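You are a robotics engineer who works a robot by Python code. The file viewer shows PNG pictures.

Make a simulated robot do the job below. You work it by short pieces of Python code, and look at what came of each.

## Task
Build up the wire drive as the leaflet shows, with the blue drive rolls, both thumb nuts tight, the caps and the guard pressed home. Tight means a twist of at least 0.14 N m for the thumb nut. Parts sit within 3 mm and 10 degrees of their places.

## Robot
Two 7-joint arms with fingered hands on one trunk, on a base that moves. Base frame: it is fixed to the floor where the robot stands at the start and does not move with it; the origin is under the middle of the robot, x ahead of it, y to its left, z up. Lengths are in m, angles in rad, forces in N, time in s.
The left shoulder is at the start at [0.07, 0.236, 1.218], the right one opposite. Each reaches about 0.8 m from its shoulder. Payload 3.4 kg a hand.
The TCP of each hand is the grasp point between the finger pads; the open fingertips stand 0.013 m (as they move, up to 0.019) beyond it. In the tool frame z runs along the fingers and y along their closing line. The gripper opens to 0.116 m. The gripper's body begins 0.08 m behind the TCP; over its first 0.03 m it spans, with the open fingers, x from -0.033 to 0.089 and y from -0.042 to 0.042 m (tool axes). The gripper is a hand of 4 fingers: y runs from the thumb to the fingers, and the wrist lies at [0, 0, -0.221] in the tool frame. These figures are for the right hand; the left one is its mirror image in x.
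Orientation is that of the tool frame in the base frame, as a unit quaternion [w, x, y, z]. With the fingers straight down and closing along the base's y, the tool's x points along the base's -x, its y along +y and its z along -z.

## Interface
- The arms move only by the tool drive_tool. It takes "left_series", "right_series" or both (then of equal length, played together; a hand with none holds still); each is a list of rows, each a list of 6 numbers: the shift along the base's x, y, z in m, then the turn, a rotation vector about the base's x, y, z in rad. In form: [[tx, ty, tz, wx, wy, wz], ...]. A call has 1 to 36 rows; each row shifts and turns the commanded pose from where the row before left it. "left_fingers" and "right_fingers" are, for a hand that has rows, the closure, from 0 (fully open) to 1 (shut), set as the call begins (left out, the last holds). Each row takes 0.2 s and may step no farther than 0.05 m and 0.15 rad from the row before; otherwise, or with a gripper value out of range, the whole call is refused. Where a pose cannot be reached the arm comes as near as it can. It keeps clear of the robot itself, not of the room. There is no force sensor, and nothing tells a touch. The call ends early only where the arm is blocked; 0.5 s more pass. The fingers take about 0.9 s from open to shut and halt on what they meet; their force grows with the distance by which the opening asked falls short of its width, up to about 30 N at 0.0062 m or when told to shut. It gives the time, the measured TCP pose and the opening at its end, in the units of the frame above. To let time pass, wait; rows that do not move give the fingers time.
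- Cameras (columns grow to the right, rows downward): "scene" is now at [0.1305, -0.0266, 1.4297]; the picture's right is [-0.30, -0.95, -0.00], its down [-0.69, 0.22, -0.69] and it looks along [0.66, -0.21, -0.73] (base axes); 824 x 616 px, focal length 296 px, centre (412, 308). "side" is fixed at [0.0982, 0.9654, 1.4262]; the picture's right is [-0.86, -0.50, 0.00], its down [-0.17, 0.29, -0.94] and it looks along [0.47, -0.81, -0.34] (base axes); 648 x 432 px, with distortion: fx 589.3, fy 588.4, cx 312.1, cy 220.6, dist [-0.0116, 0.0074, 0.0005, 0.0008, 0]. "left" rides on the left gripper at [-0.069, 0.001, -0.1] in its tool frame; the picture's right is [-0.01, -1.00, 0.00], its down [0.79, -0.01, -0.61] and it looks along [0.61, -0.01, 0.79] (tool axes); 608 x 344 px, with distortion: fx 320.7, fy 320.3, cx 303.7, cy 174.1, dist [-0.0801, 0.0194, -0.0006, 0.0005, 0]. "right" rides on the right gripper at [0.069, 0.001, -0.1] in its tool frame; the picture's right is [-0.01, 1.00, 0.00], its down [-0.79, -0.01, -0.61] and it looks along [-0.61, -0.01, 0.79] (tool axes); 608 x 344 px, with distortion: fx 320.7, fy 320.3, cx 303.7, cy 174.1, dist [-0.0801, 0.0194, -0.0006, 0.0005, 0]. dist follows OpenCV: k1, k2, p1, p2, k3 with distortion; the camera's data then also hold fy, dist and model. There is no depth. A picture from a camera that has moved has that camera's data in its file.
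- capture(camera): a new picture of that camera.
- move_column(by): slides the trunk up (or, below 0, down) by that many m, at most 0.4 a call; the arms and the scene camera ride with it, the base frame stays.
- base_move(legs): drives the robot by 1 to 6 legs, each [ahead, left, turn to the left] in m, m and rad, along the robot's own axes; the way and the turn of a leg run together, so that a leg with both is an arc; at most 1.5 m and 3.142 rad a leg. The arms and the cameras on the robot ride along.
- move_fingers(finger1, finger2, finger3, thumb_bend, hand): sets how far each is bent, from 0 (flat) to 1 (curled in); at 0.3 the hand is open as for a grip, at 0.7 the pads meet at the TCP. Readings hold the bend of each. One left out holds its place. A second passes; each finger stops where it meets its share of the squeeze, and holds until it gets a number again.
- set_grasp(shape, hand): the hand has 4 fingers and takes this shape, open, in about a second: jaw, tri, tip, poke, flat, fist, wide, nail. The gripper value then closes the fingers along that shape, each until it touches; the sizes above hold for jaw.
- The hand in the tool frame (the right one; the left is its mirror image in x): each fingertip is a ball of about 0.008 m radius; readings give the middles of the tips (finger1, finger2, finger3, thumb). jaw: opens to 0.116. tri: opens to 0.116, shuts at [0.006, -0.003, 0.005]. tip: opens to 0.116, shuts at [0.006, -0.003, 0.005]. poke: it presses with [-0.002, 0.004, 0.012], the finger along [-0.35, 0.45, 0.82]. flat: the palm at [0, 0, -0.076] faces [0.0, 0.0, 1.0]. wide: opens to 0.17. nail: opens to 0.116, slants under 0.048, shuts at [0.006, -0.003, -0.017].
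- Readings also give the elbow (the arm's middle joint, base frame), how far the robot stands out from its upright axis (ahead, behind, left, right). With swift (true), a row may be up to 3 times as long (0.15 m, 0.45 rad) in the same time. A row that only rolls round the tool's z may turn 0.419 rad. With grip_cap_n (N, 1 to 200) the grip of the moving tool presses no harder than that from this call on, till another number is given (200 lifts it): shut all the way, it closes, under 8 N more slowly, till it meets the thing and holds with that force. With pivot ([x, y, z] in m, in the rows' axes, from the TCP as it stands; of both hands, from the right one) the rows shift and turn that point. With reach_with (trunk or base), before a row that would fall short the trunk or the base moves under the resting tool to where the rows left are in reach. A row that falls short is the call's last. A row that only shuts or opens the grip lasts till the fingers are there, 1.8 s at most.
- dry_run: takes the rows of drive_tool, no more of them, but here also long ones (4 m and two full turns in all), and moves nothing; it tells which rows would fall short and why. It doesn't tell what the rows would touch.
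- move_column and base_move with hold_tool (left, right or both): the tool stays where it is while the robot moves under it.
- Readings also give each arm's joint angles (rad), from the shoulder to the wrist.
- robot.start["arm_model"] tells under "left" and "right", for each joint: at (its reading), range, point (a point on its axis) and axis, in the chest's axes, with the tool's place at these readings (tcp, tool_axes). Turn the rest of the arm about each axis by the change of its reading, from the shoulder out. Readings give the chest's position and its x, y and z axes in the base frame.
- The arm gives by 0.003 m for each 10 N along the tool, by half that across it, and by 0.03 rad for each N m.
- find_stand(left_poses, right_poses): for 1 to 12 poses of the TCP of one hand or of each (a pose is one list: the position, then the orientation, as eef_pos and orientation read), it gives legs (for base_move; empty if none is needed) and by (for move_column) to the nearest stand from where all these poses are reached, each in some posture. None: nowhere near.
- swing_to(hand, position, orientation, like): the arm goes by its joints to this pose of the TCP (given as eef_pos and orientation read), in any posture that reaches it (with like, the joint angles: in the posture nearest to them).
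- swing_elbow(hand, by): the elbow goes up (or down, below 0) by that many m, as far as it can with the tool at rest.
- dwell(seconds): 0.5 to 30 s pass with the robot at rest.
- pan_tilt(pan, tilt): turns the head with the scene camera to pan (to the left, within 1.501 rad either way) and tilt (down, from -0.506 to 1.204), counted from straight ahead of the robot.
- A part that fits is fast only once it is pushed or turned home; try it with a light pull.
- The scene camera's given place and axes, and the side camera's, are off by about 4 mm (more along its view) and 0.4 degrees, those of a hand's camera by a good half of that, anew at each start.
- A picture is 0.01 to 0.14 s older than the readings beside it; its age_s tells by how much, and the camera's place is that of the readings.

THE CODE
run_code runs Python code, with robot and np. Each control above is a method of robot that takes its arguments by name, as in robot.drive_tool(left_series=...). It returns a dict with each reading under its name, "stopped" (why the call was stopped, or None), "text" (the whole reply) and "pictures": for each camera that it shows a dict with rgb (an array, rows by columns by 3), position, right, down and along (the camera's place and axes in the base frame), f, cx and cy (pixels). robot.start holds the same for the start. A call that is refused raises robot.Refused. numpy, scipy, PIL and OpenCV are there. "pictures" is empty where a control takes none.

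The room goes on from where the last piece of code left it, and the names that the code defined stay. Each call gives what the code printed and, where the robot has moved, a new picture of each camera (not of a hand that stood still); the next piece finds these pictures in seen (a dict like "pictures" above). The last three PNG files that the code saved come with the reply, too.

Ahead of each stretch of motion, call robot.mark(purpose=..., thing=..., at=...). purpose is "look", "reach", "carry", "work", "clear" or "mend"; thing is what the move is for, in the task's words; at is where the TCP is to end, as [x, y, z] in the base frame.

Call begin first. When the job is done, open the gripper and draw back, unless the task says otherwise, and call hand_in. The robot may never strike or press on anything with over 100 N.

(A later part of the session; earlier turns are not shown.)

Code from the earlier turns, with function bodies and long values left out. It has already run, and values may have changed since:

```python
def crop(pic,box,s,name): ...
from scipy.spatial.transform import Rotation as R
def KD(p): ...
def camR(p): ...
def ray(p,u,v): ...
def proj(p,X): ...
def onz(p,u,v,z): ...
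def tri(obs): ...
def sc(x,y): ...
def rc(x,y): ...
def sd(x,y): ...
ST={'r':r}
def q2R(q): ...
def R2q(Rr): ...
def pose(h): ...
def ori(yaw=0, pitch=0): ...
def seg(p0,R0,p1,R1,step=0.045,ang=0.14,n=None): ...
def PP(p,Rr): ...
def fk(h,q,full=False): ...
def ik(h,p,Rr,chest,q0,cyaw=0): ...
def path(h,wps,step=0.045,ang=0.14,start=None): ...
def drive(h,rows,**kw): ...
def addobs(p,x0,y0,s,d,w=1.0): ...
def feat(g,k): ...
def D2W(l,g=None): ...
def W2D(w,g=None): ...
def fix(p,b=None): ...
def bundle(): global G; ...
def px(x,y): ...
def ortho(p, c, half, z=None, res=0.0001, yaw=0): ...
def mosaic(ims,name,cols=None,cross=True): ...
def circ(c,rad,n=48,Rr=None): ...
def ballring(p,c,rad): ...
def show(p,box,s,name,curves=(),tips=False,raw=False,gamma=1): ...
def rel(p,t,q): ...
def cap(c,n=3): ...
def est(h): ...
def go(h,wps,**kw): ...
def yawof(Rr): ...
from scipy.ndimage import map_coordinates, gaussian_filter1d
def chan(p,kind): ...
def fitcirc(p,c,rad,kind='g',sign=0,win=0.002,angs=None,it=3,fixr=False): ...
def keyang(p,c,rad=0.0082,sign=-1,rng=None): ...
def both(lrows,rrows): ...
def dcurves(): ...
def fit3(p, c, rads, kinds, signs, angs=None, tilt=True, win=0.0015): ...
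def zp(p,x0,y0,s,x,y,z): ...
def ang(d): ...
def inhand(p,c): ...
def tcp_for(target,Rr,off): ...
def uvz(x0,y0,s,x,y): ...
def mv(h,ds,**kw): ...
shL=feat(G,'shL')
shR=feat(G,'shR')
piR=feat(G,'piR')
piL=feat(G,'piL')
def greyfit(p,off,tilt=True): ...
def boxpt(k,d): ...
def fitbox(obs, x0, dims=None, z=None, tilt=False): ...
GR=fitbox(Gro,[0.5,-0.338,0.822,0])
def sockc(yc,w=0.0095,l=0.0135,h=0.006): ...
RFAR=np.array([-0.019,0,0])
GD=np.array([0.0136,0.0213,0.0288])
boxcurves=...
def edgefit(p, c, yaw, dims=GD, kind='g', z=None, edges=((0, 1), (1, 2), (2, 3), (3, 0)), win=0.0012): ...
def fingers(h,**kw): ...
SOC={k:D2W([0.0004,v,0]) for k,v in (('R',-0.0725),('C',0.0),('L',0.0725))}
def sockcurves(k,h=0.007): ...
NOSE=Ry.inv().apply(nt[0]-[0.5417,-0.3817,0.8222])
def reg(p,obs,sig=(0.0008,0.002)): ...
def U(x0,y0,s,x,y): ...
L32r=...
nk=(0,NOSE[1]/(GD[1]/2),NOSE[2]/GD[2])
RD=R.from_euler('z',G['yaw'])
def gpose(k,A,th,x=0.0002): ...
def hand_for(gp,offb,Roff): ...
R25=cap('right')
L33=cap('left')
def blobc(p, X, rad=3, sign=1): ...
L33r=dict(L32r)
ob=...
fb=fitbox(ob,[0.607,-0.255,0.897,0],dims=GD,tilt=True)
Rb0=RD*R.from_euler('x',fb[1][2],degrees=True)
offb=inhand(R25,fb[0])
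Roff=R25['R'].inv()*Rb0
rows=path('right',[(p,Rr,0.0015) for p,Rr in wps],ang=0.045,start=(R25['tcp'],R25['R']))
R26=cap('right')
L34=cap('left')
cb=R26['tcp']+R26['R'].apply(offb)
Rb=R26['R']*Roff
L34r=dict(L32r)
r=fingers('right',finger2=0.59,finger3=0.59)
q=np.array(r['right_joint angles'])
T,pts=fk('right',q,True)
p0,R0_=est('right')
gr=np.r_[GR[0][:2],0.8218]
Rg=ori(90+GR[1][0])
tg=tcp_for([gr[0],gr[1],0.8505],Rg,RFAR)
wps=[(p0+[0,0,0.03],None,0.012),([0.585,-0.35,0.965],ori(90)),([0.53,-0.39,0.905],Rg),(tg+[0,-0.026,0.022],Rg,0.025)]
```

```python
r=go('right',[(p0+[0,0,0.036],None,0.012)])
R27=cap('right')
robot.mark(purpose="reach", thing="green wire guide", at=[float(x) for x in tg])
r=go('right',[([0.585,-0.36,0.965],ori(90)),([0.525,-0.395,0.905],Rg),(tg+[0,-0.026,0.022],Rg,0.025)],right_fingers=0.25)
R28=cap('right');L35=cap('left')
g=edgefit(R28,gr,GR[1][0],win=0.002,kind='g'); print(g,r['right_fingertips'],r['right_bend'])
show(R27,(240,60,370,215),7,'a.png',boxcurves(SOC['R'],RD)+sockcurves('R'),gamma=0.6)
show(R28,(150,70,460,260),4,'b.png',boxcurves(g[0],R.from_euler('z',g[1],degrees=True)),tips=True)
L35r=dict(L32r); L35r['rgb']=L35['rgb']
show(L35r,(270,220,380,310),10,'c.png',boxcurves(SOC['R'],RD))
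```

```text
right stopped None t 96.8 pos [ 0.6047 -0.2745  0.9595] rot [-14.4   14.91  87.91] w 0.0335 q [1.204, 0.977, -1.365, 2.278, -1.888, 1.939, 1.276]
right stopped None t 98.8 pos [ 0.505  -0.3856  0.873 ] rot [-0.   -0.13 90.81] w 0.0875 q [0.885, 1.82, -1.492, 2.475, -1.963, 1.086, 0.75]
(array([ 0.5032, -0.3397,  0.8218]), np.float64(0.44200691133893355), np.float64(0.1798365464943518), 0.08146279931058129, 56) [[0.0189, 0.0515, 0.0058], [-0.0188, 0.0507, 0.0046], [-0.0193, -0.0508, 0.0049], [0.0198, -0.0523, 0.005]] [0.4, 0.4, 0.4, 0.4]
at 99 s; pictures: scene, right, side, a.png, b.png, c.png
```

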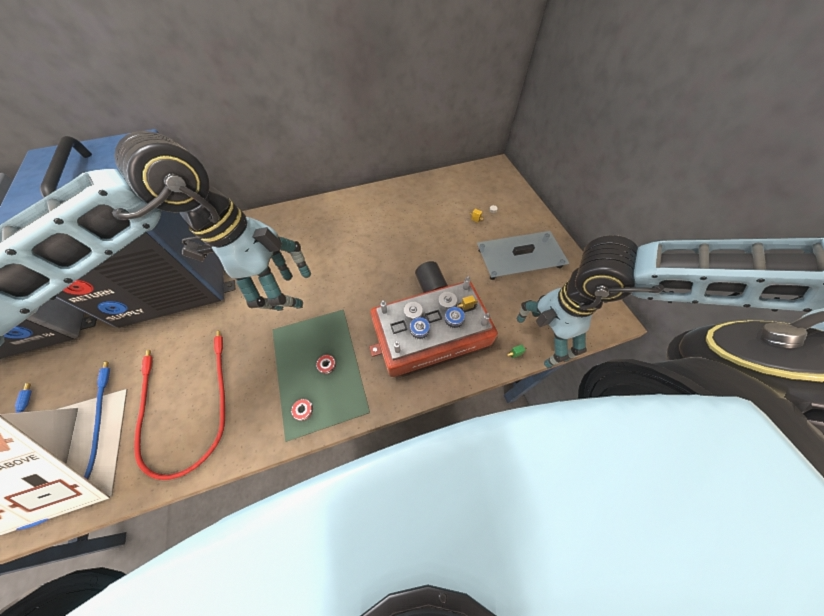

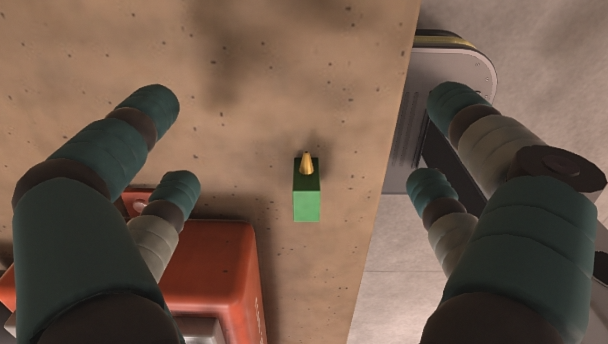

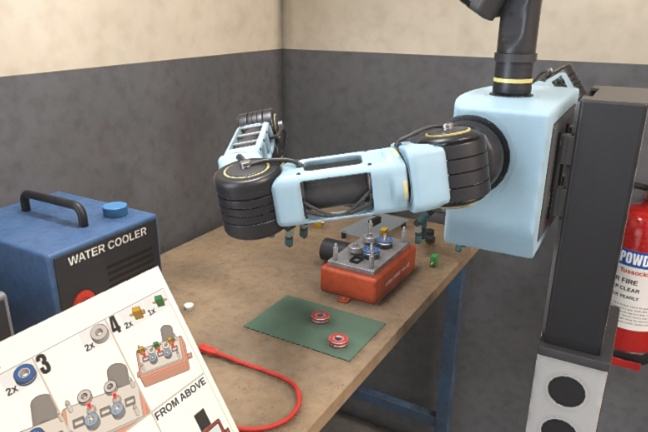

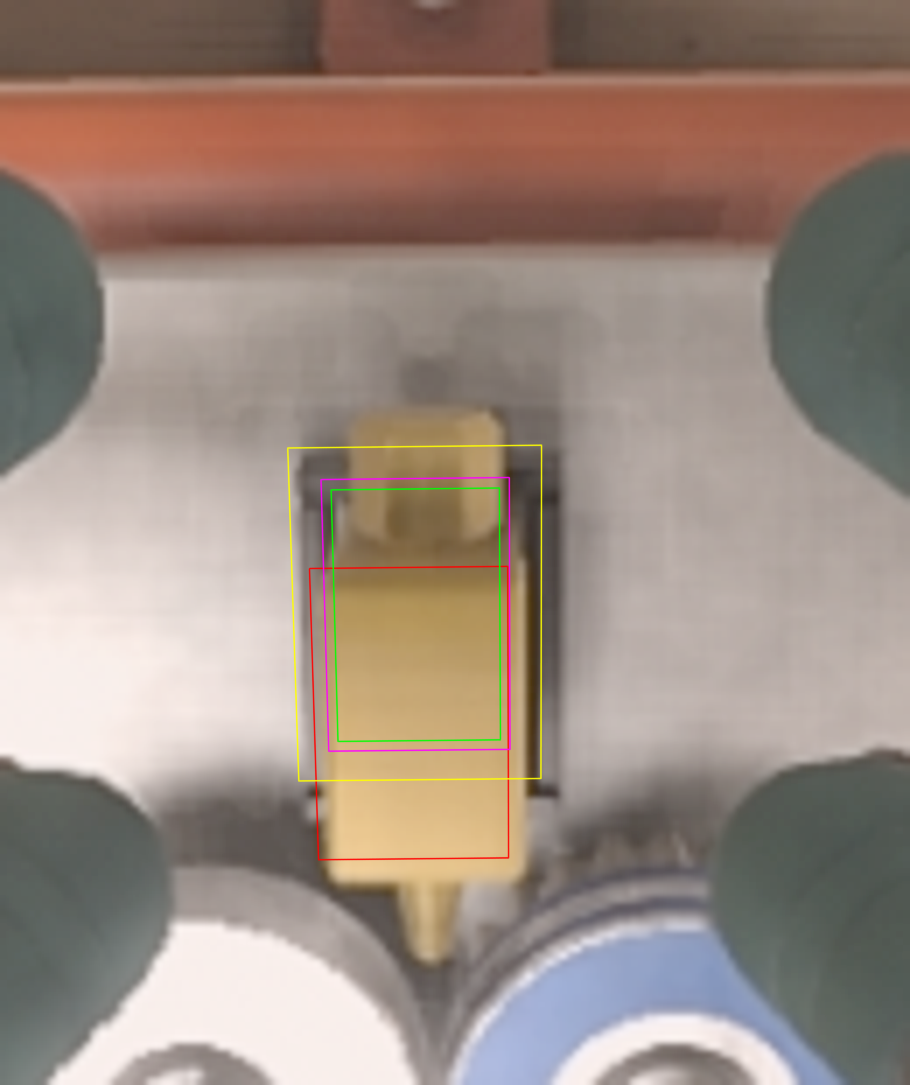

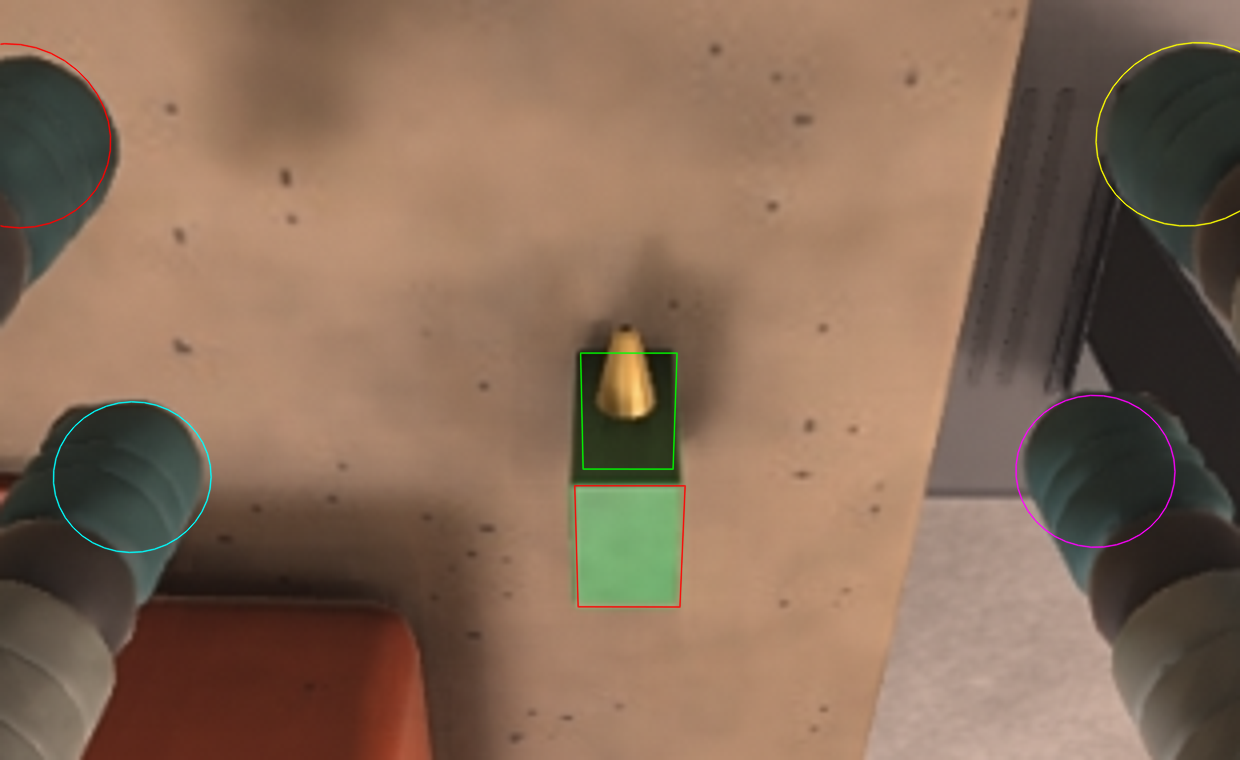

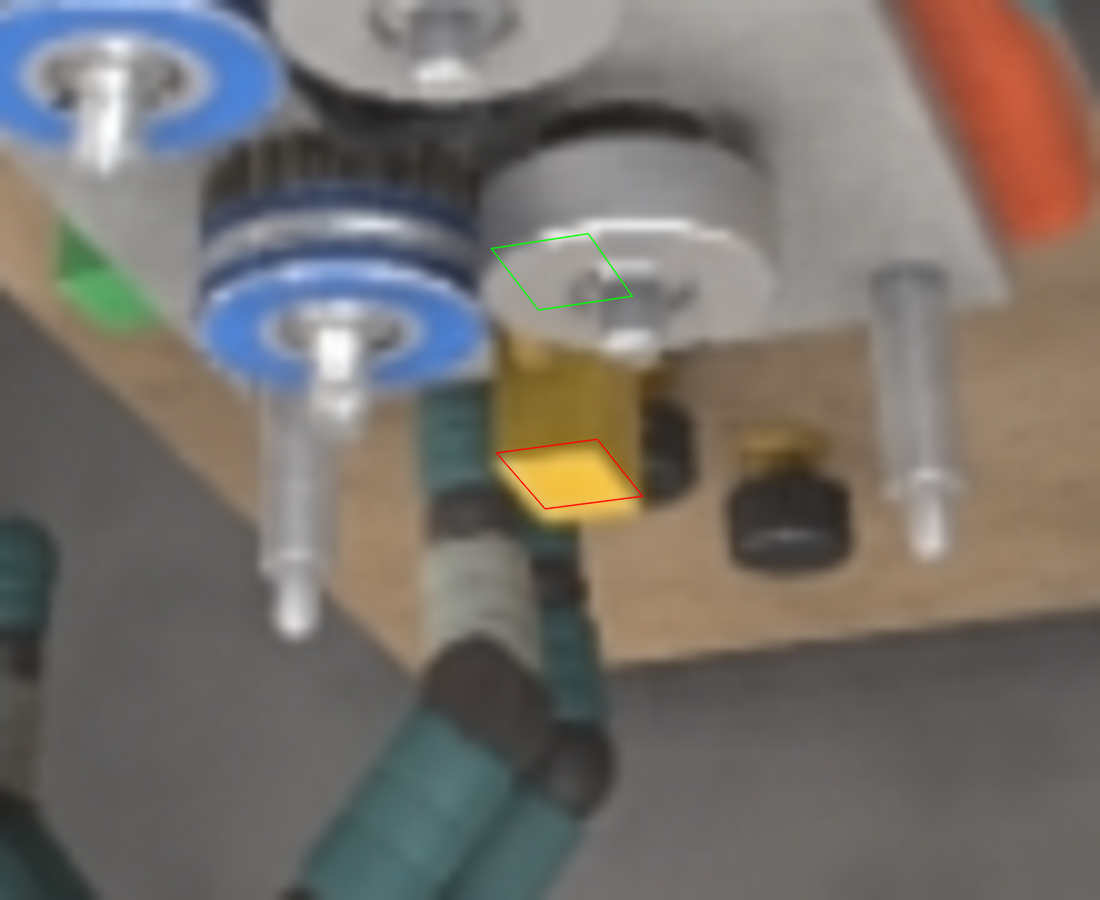

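```python
gr=np.array([0.5035,-0.3398,0.8218]); Rg=ori(90.5); tg=tcp_for([gr[0],gr[1],0.8495],Rg,RFAR)
r=go('right',[(tg+[0,-0.008,0.006],Rg,0.025),(tg,Rg,0.01)],grip_cap_n=14)
R29=cap('right'); g=edgefit(R29,gr,0.5,win=0.002,kind='grn'); o=inhand(R29,g[0]); print(g,o)
if abs(o[0]+0.019)<0.003 and abs(o[1])<0.003:
    r=fingers('right',finger2=0.70,finger3=0.70)
    R30=cap('right'); g=edgefit(R30,g[0],g[1],win=0.002,kind='grn'); print(g,inhand(R30,g[0]))
    show(R30,(220,100,390,240),7,'a.png',boxcurves(g[0],R.from_euler('z',g[1],degrees=True)),tips=True)
```

```text
right stopped None t 100.1 pos [ 0.5014 -0.3592  0.8474] rot [-0.   -0.   90.32] w 0.0875 q [0.838, 1.695, -1.532, 2.47, -2.1, 1.091, 0.908]
(array([ 0.5036, -0.3414,  0.8218]), np.float64(0.6710923316705869), np.float64(0.04985179115983294), 0.04217321186543877, 56) [-0.0176 -0.001   0.0255]
right t 101.5 None bend [0.4, 0.58, 0.56, 0.4] [[0.0189, 0.0515, 0.0058], [-0.0193, 0.0253, 0.0069], [-0.019, -0.0271, 0.0072], [0.0198, -0.0523, 0.005]] [0.5016, -0.359, 0.8477]
(array([ 0.5035, -0.3414,  0.8218]), np.float64(0.6503387901240678), np.float64(0.05678806039051691), 0.05292460237829978, 56) [-0.0173 -0.0007  0.0258]
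at 102 s; pictures: scene, right, side, a.png
```

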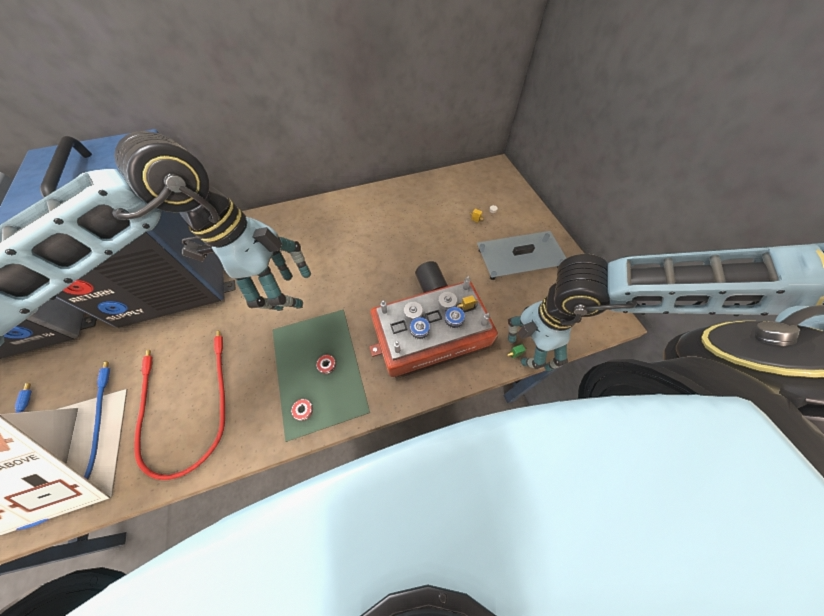

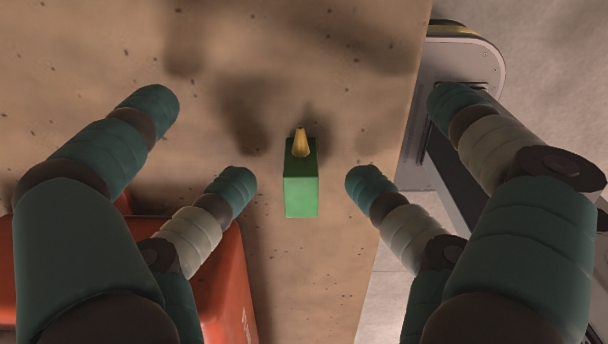

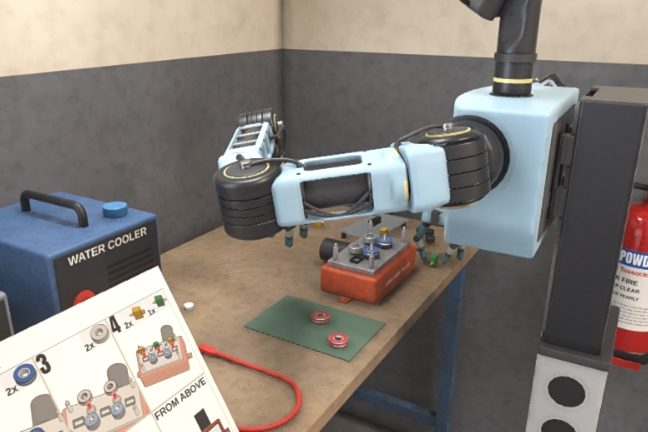

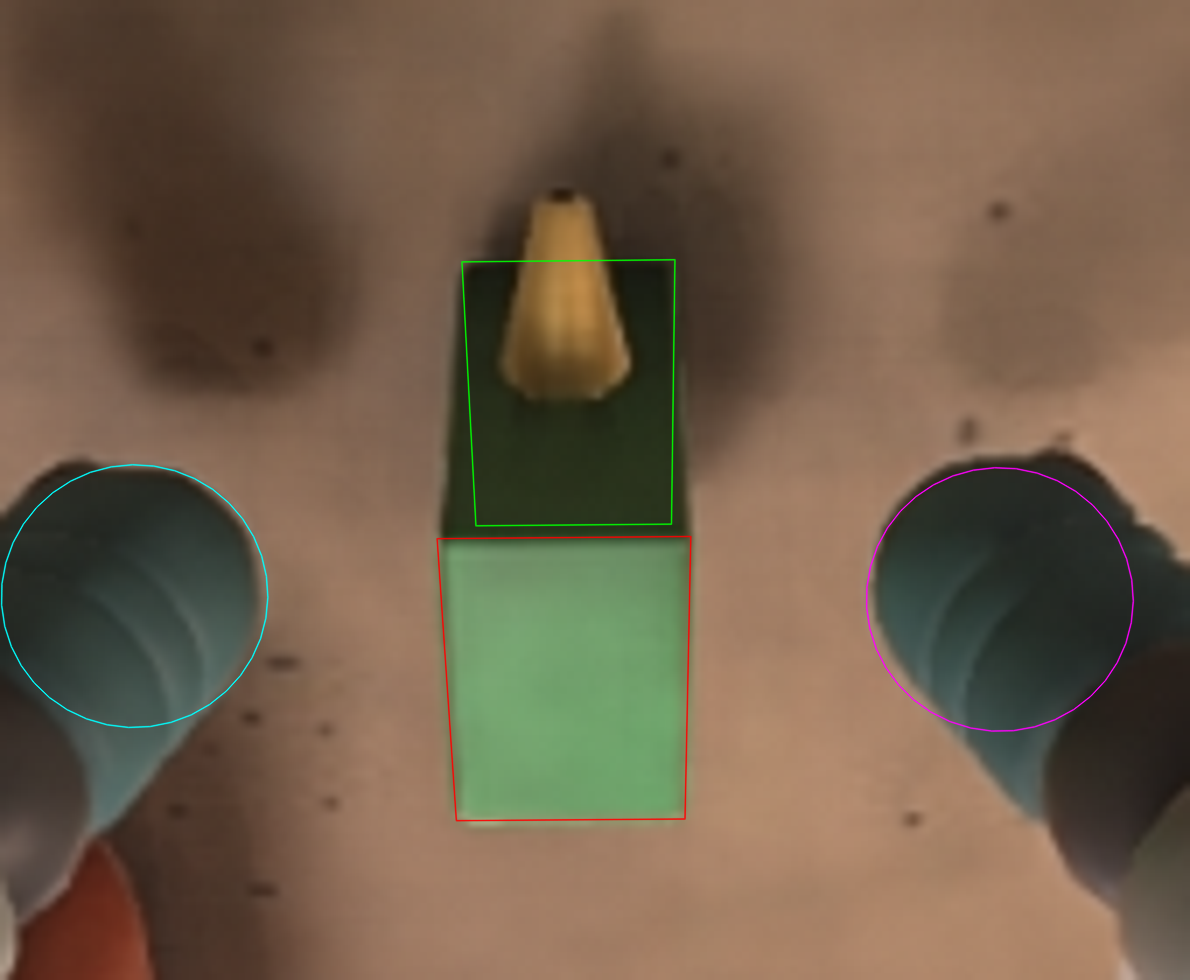

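```python
r=robot.dwell(seconds=0.6); ST['r']=r; print(r['time'],r['right_bend'],r['right_fingertips'])
R30=cap('right'); g=edgefit(R30,g[0],g[1],win=0.002,kind='grn'); print(g,inhand(R30,g[0]))
show(R30,(220,100,390,240),7,'a.png',boxcurves(g[0],R.from_euler('z',g[1],degrees=True)),tips=True)
```

```text
102.1 [0.4, 0.65, 0.63, 0.4] [[0.0189, 0.0515, 0.0058], [-0.0191, 0.0139, 0.0063], [-0.0185, -0.0166, 0.0058], [0.0198, -0.0523, 0.005]]
(array([ 0.5036, -0.3414,  0.8218]), np.float64(1.1104075275628873), np.float64(0.04180882566734021), 0.0627276195641778, 56) [-0.0173 -0.0008  0.0258]
at 102 s; pictures: scene, side, a.png
```

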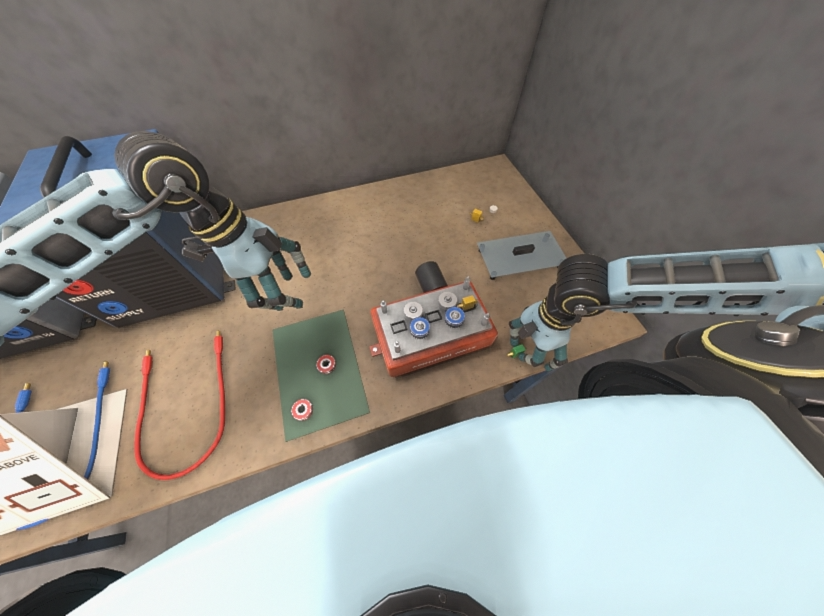

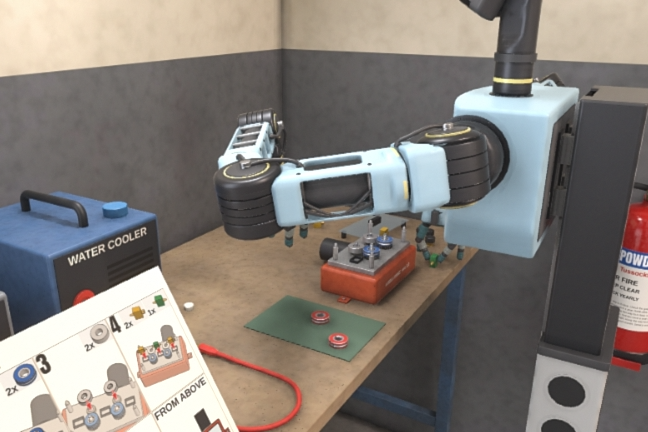

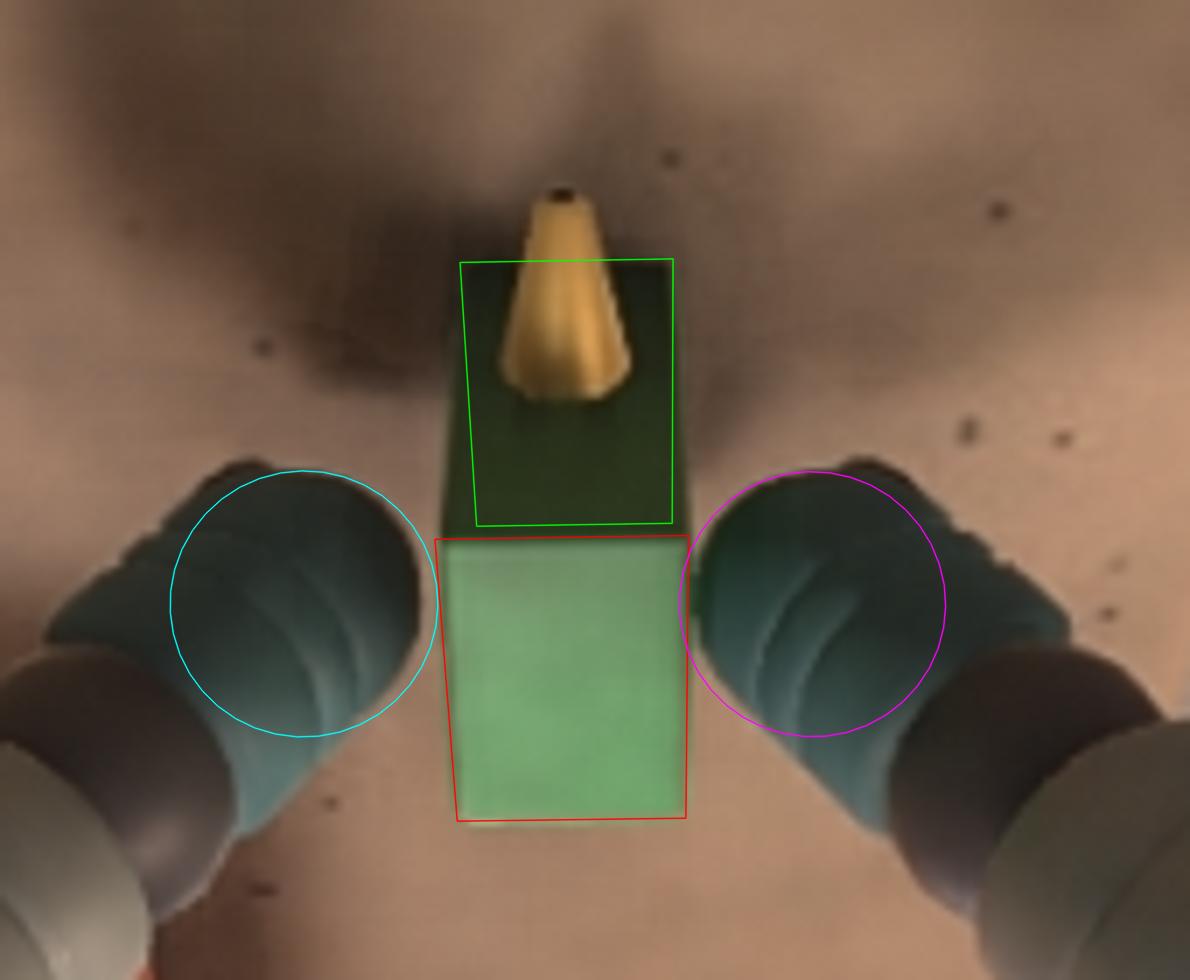

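```python
r=robot.dwell(seconds=0.6); ST['r']=r; print(r['time'],r['right_bend'],r['right_fingertips'])
R30=cap('right'); g=edgefit(R30,g[0],0.5,win=0.0012,kind='grn',edges=((1,2),(3,0),(0,1),(2,3))); print(g,inhand(R30,g[0]))
show(R30,(220,100,390,240),7,'b.png',boxcurves(g[0],R.from_euler('z',g[1],degrees=True)),tips=True)
w=r['right_fingertips'][1][1]-r['right_fingertips'][2][1]
if 0.02<w<0.0285:
    offb=inhand(R30,g[0]); Roff=R30['R'].inv()*R.from_euler('z',0.55,degrees=True)
    t1=hand_for(gpose('C',(-9.3,50),7),offb,Roff); t2=hand_for(gpose('C',(-9.3,15),7),offb,Roff); p0=est('right')[0]
    wps=[(p0+[0.003,-0.010,0.016],None,0.01),([0.53,-0.392,0.905],None),([0.575,-0.37,0.972],None),(t1[0]+[0,-0.015,0.003],t1[1]),(t2[0]+[0,0,0.022],t2[1],0.02),(*t2,0.012)]
    d=robot.dry_run(right_series=path('right',wps))['text'];print(d)
    if d.startswith('every'):
        robot.mark(purpose="carry", thing="green wire guide", at=[float(x) for x in hand_for(gpose('C',(-10.65,0),0),offb,Roff)[0]])
        r=go('right',wps)
        R31=cap('right');L36=cap('left')
        cb=R31['tcp']+R31['R'].apply(offb); Rb=R31['R']*Roff
        print((W2D(cb+Rb.apply(boxpt((0,-1,0),GD))))*1000,r['right_fingertips'])
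        show(R31,(190,40,420,300),5,'a.png',boxcurves(cb,Rb)+sockcurves('C')+dcurves(),gamma=0.7)
```

```text
102.7 [0.4, 0.67, 0.65, 0.4] [[0.0189, 0.0515, 0.0058], [-0.0191, 0.0117, 0.0058], [-0.0191, -0.0141, 0.0074], [0.0198, -0.0523, 0.005]]
(array([ 0.5041, -0.3406,  0.8218]), np.float64(0.7998500364542257), np.float64(0.139860206960639), 0.09519100770519559, 56) [-0.0179 -0.001   0.0268]
every row is in reach
right fingertips at the last pose, as now bent (base frame): [[0.555, -0.227, 0.927], [0.596, -0.19, 0.931], [0.622, -0.19, 0.93], [0.659, -0.229, 0.927]]
right stopped None t 106.2 pos [ 0.6062 -0.2091  0.9344] rot [ 5.46 -5.46 89.07] w 0.0882 q [1.063, 1.091, -1.285, 2.293, -1.812, 1.482, 1.183]
[-0.6006 -9.2008 13.8881] [[0.0189, 0.0515, 0.0058], [-0.0192, 0.0109, 0.0056], [-0.019, -0.0149, 0.0076], [0.0198, -0.0523, 0.005]]
at 106 s; pictures: scene, right, side, b.png, a.png
```

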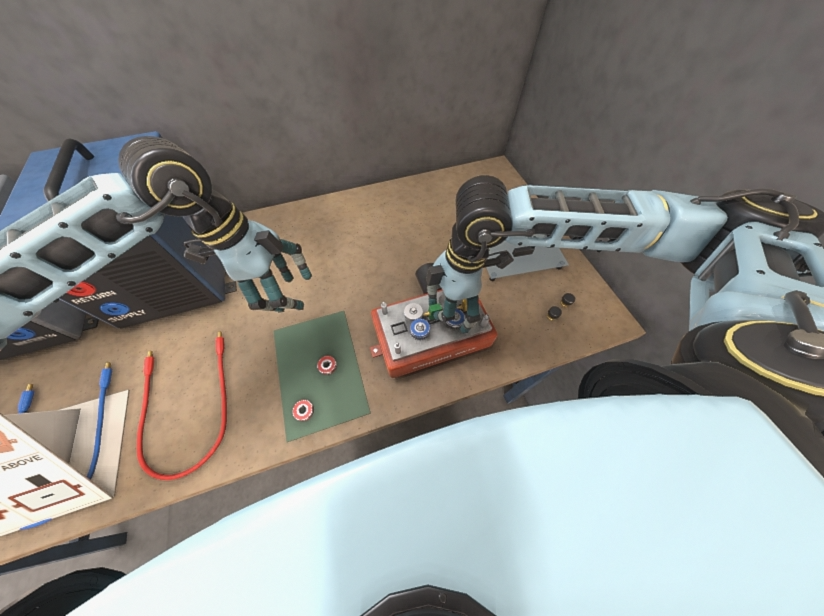

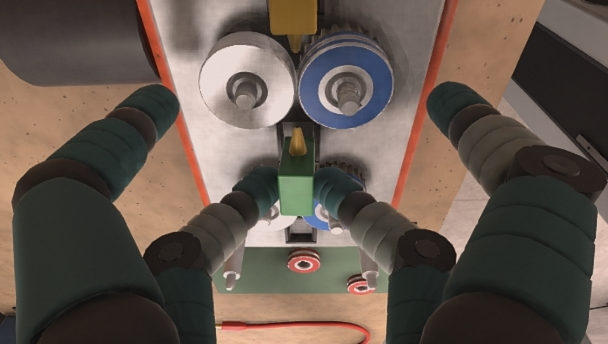

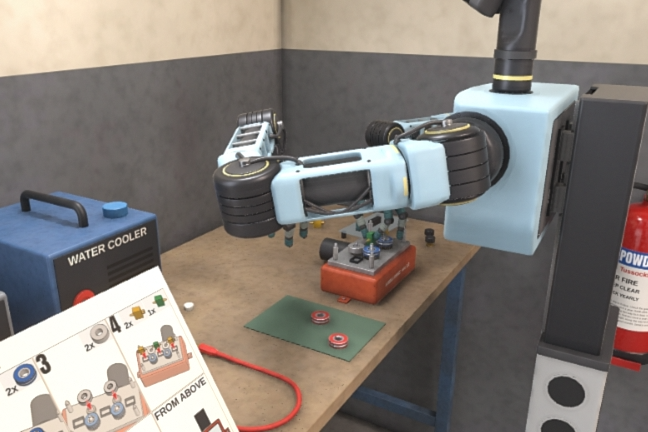

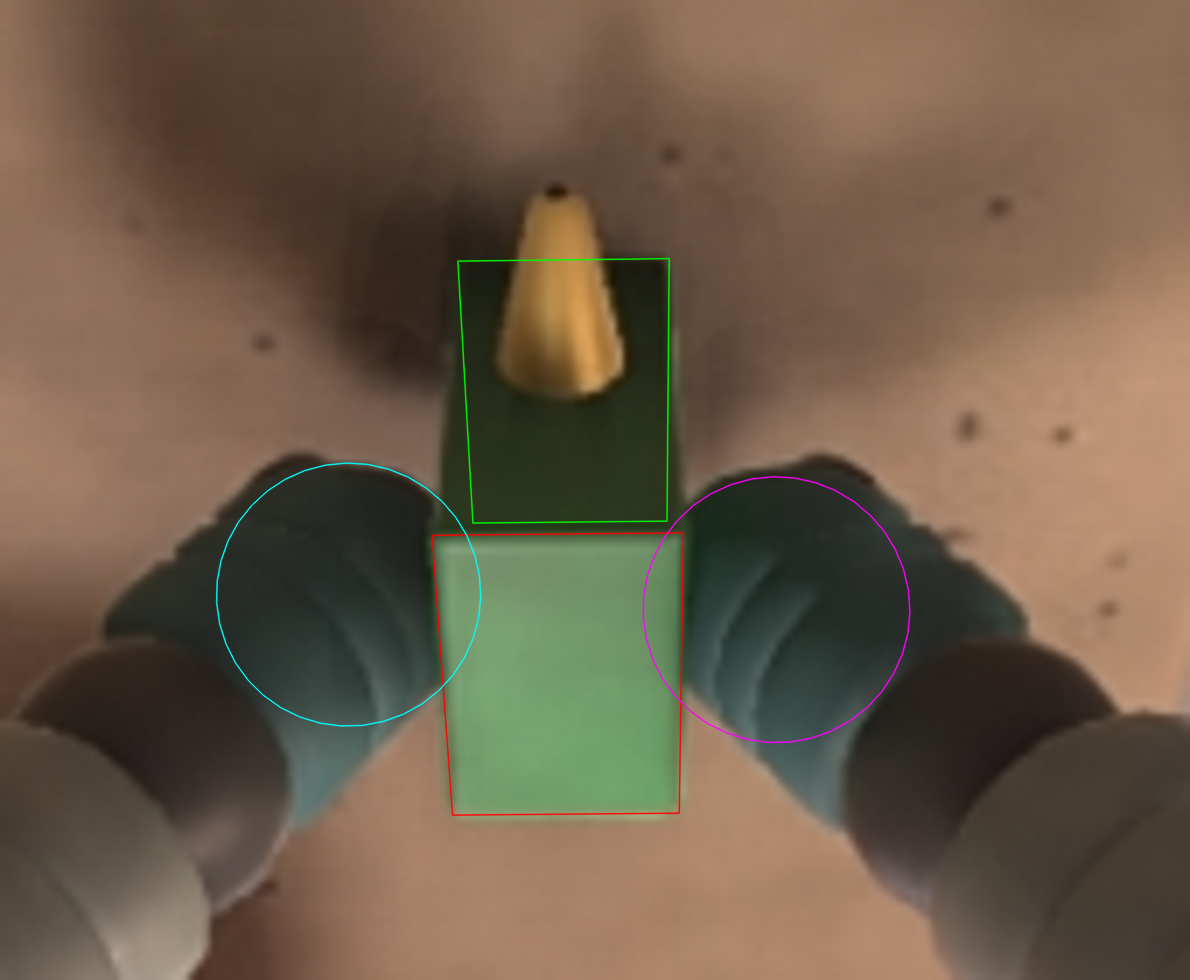

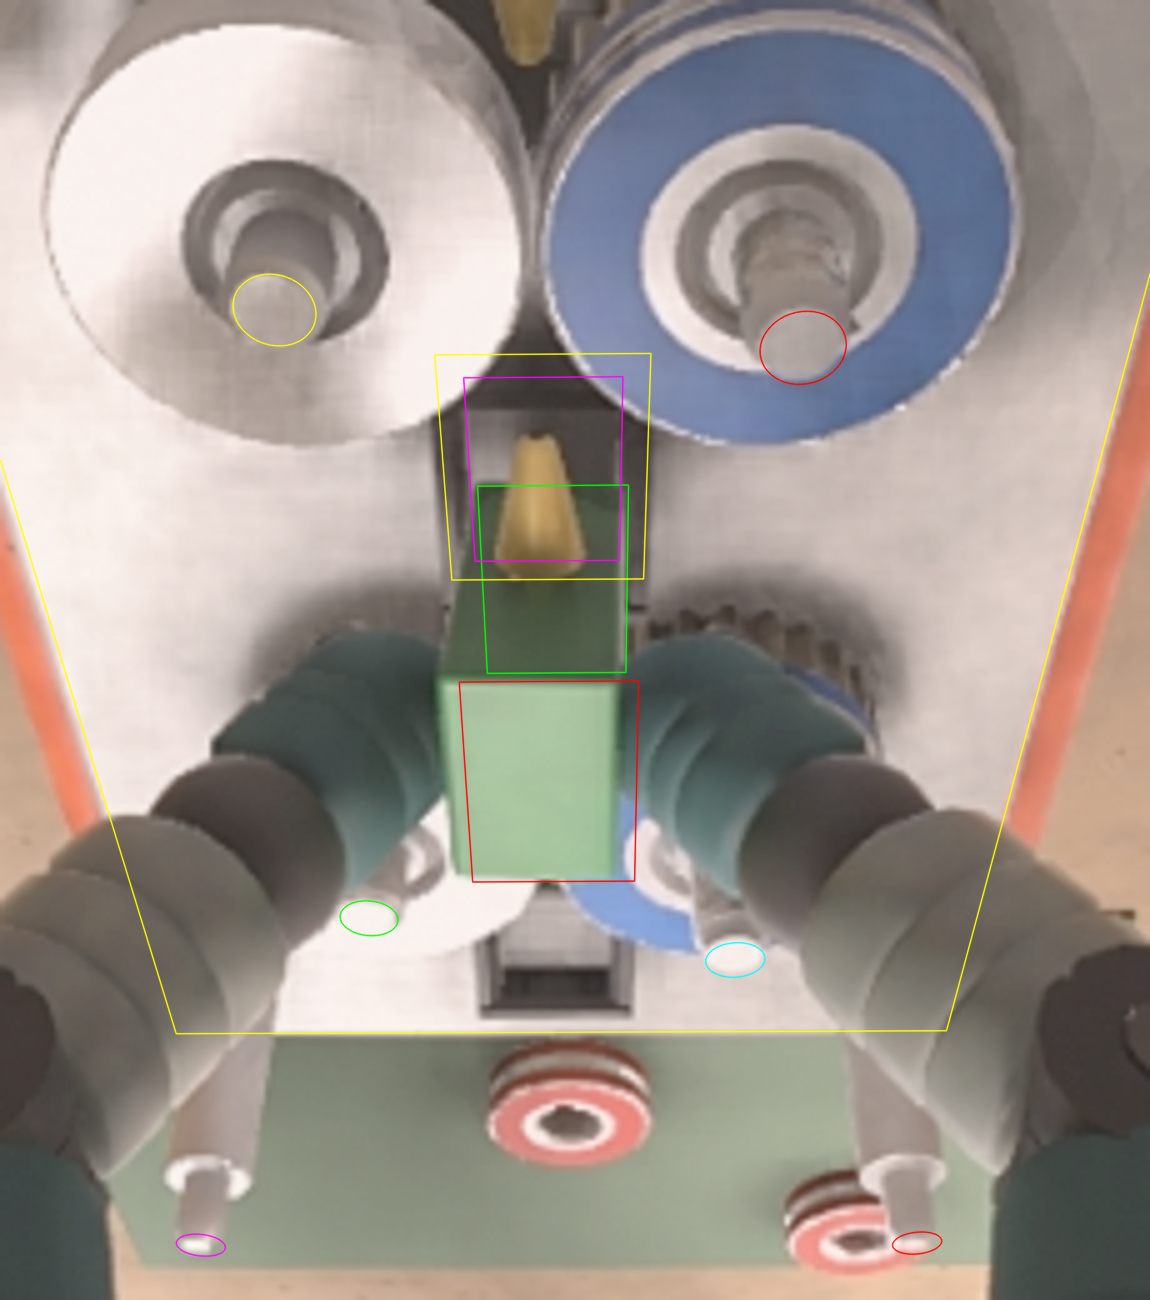

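```python
show(R31,(262,108,334,224),11,'a.png',gamma=0.6)
L36r=dict(L32r); L36r['rgb']=L36['rgb']
show(L36r,(270,210,360,300),12,'b.png',boxcurves(cb,Rb))
```

```text
at 106 s; pictures: a.png, b.png
```

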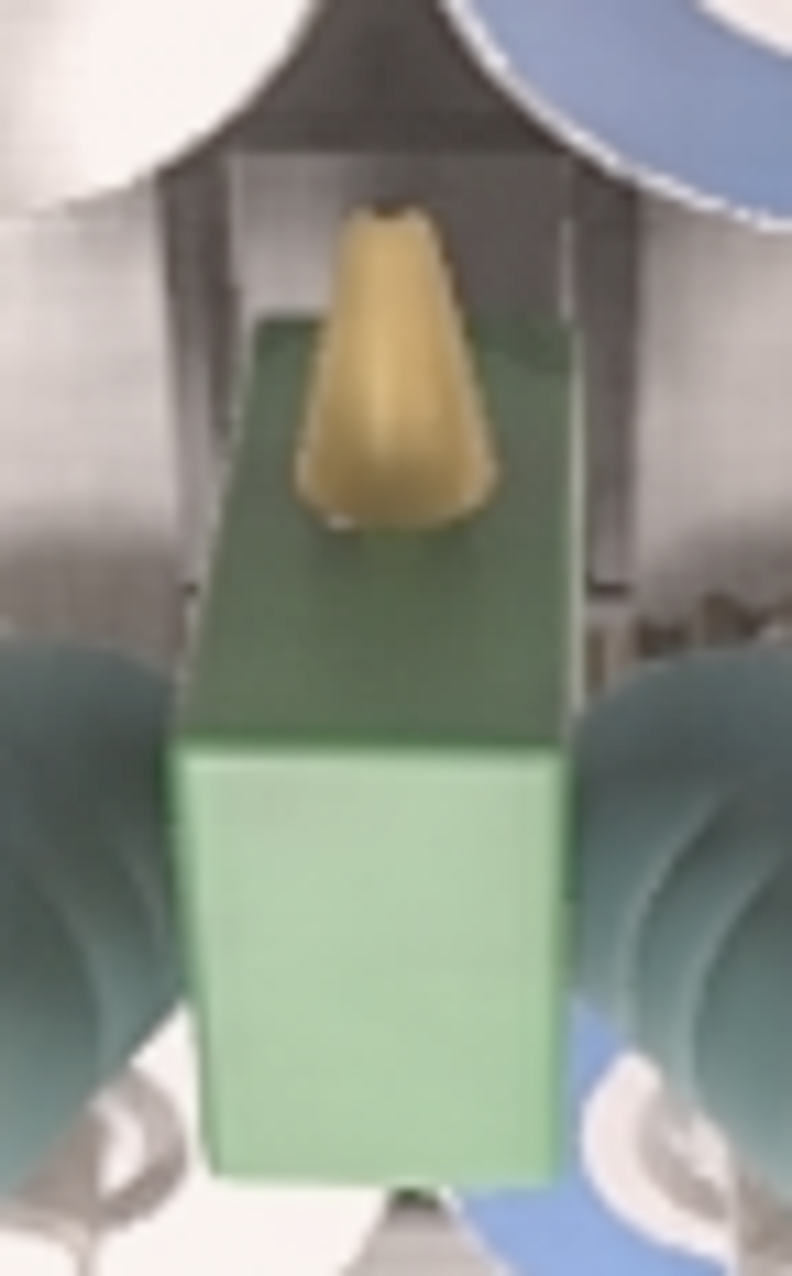

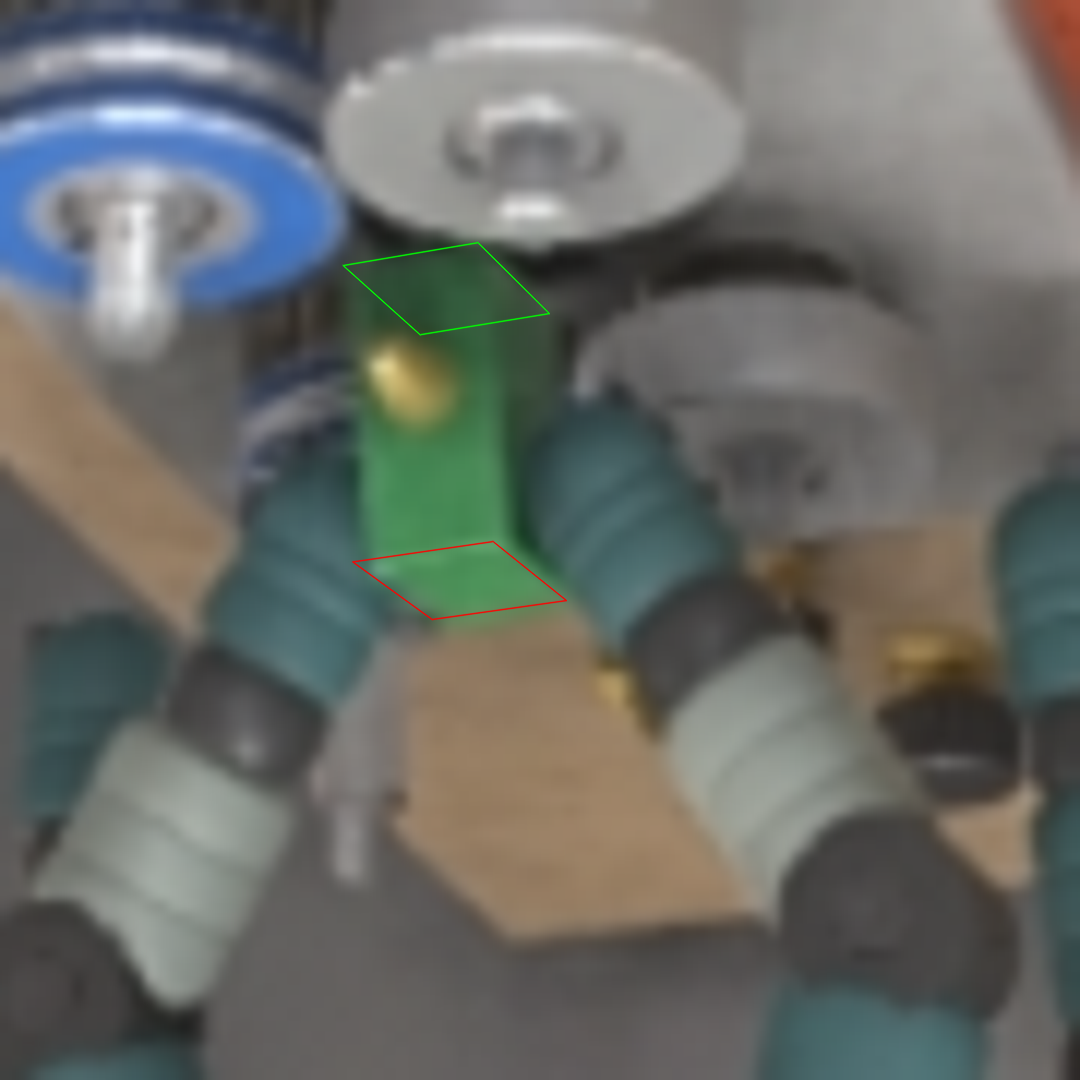

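```python
R31r=reg(R31,[(feat(G,'shR'),U(190,40,5,801,346)),(feat(G,'piR'),U(190,40,5,274,308)),(feat(G,'shL'),U(190,40,5,736,957)),(feat(G,'piL'),U(190,40,5,368,916)),(feat(G,'poFL'),U(190,40,5,197,1245)),(feat(G,'poNL'),U(190,40,5,915,1245))])
ob=[(R31r,262,108,11,{(1,-1,0):(255,314),(-1,-1,0):(580,318),(1,-1,1):(172,742),(-1,-1,1):(572,746),(1,1,1):(208,1180),(-1,1,1):(556,1186)}),
    (L36r,270,210,12,{(-1,1,1):(367,566),(1,1,1):(505,547),(-1,-1,1):(446,628)})]
print(fitbox(ob,[0.607,-0.19,0.91,0],tilt=True))
fb=fitbox(ob,[0.607,-0.19,0.91,0],dims=GD,tilt=True); print(fb)
Rb=R.from_euler('zyx',fb[1],degrees=True)
for k in ((0,1,0),(0,-1,0),(0,0,1)): print(k,(W2D(fb[0]+Rb.apply(boxpt(k,GD))))*1000)
for nm,(x,y) in dict(ol=(160,200),orr=(638,200),il=(232,157),ir=(572,157)).items(): print(nm,W2D(zp(R31r,262,108,11,x,y,G['z']+0.008))*1000)
print(W2D(zp(R31r,262,108,11,610,592,G['z']+0.008))*1000)
print(W2D(fit3(R31r,[shR[0],shR[1],0.914],[0.01058,0.0176],['blue','blue'],[1,-1],tilt=False,angs=np.arange(100,420,4))[0])*1000)
```

```text
reg [-0.0479  0.2292  0.1419] [-0.0388 -0.0137  0.0524] [ 0.2 -0.  -0.1 -0.  -0.4  0.4 -0.1  0.2  0.4 -0.1  0.1 -0.5]
(array([ 0.6082, -0.1892,  0.9103]), array([-0.8392,  2.3178,  6.8429]), array([0.0134, 0.0211, 0.0285]), 0.2650339445287264)
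(array([ 0.6082, -0.1889,  0.9099]), array([-0.8285,  2.3221,  7.0706]), array([0.0136, 0.0213, 0.0288]), 0.31407188259674207)
(0, 1, 0) [-0.3817 11.6172 16.7743]
(0, -1, 0) [-0.3765 -9.5223 14.165 ]
(0, 0, 1) [ 0.8401 -2.4771 44.0272]
ol [ 10.3936 -10.8611   8.    ]
orr [ -9.612  -10.7252   8.    ]
il [  7.2676 -13.0154   8.    ]
ir [ -6.8169 -12.9195   8.    ]
[-8.9452 11.3879  8.    ]
[-18.3251 -35.6303  19.9107]
at 106 s; pictures: none, as the robot has not moved
```

```python
offb=inhand(R31r,fb[0]); Roff=R31r['R'].inv()*Rb
wps=[hand_for(gpose('C',A,th,x=0.0003),offb,Roff) for A,th in (((-9.5,11.5),7),((-9.5,8.5),7),((-9.6,5.6),7),((-11.2,5.2),6.5),((-11.1,3.8),3),((-10.8,2.2),0),((-10.7,-0.6),0))]
rows=path('right',[(p,Rr,0.0031) for p,Rr in wps],ang=0.06,start=(R31r['tcp'],R31r['R'])); print(len(rows))
r=drive('right',rows)
R32=cap('right');L37=cap('left')
cb=R32['tcp']+R32['R'].apply(offb); Rb=R32['R']*Roff
print((W2D(cb+Rb.apply(boxpt((0,-1,0),GD))))*1000,r['right_fingertips'])
show(R32,(190,40,420,300),5,'a.png',boxcurves(SOC['C'],RD)+sockcurves('C')+dcurves(),gamma=0.7)
L37r=dict(L32r); L37r['rgb']=L37['rgb']
show(L37r,(270,200,360,290),12,'b.png',boxcurves(SOC['C'],RD))
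```

```text
8
right stopped None t 108.4 pos [ 0.6056 -0.2078  0.9211] rot [-2.16 -1.52 88.93] w 0.0882 q [1.11, 0.993, -1.382, 2.293, -1.934, 1.576, 1.297]
[  0.6985 -11.4256   0.0308] [[0.0189, 0.0515, 0.0058], [-0.019, 0.0085, 0.0051], [-0.019, -0.0127, 0.0066], [0.0198, -0.0523, 0.005]]
at 108 s; pictures: scene, right, side, a.png, b.png
```

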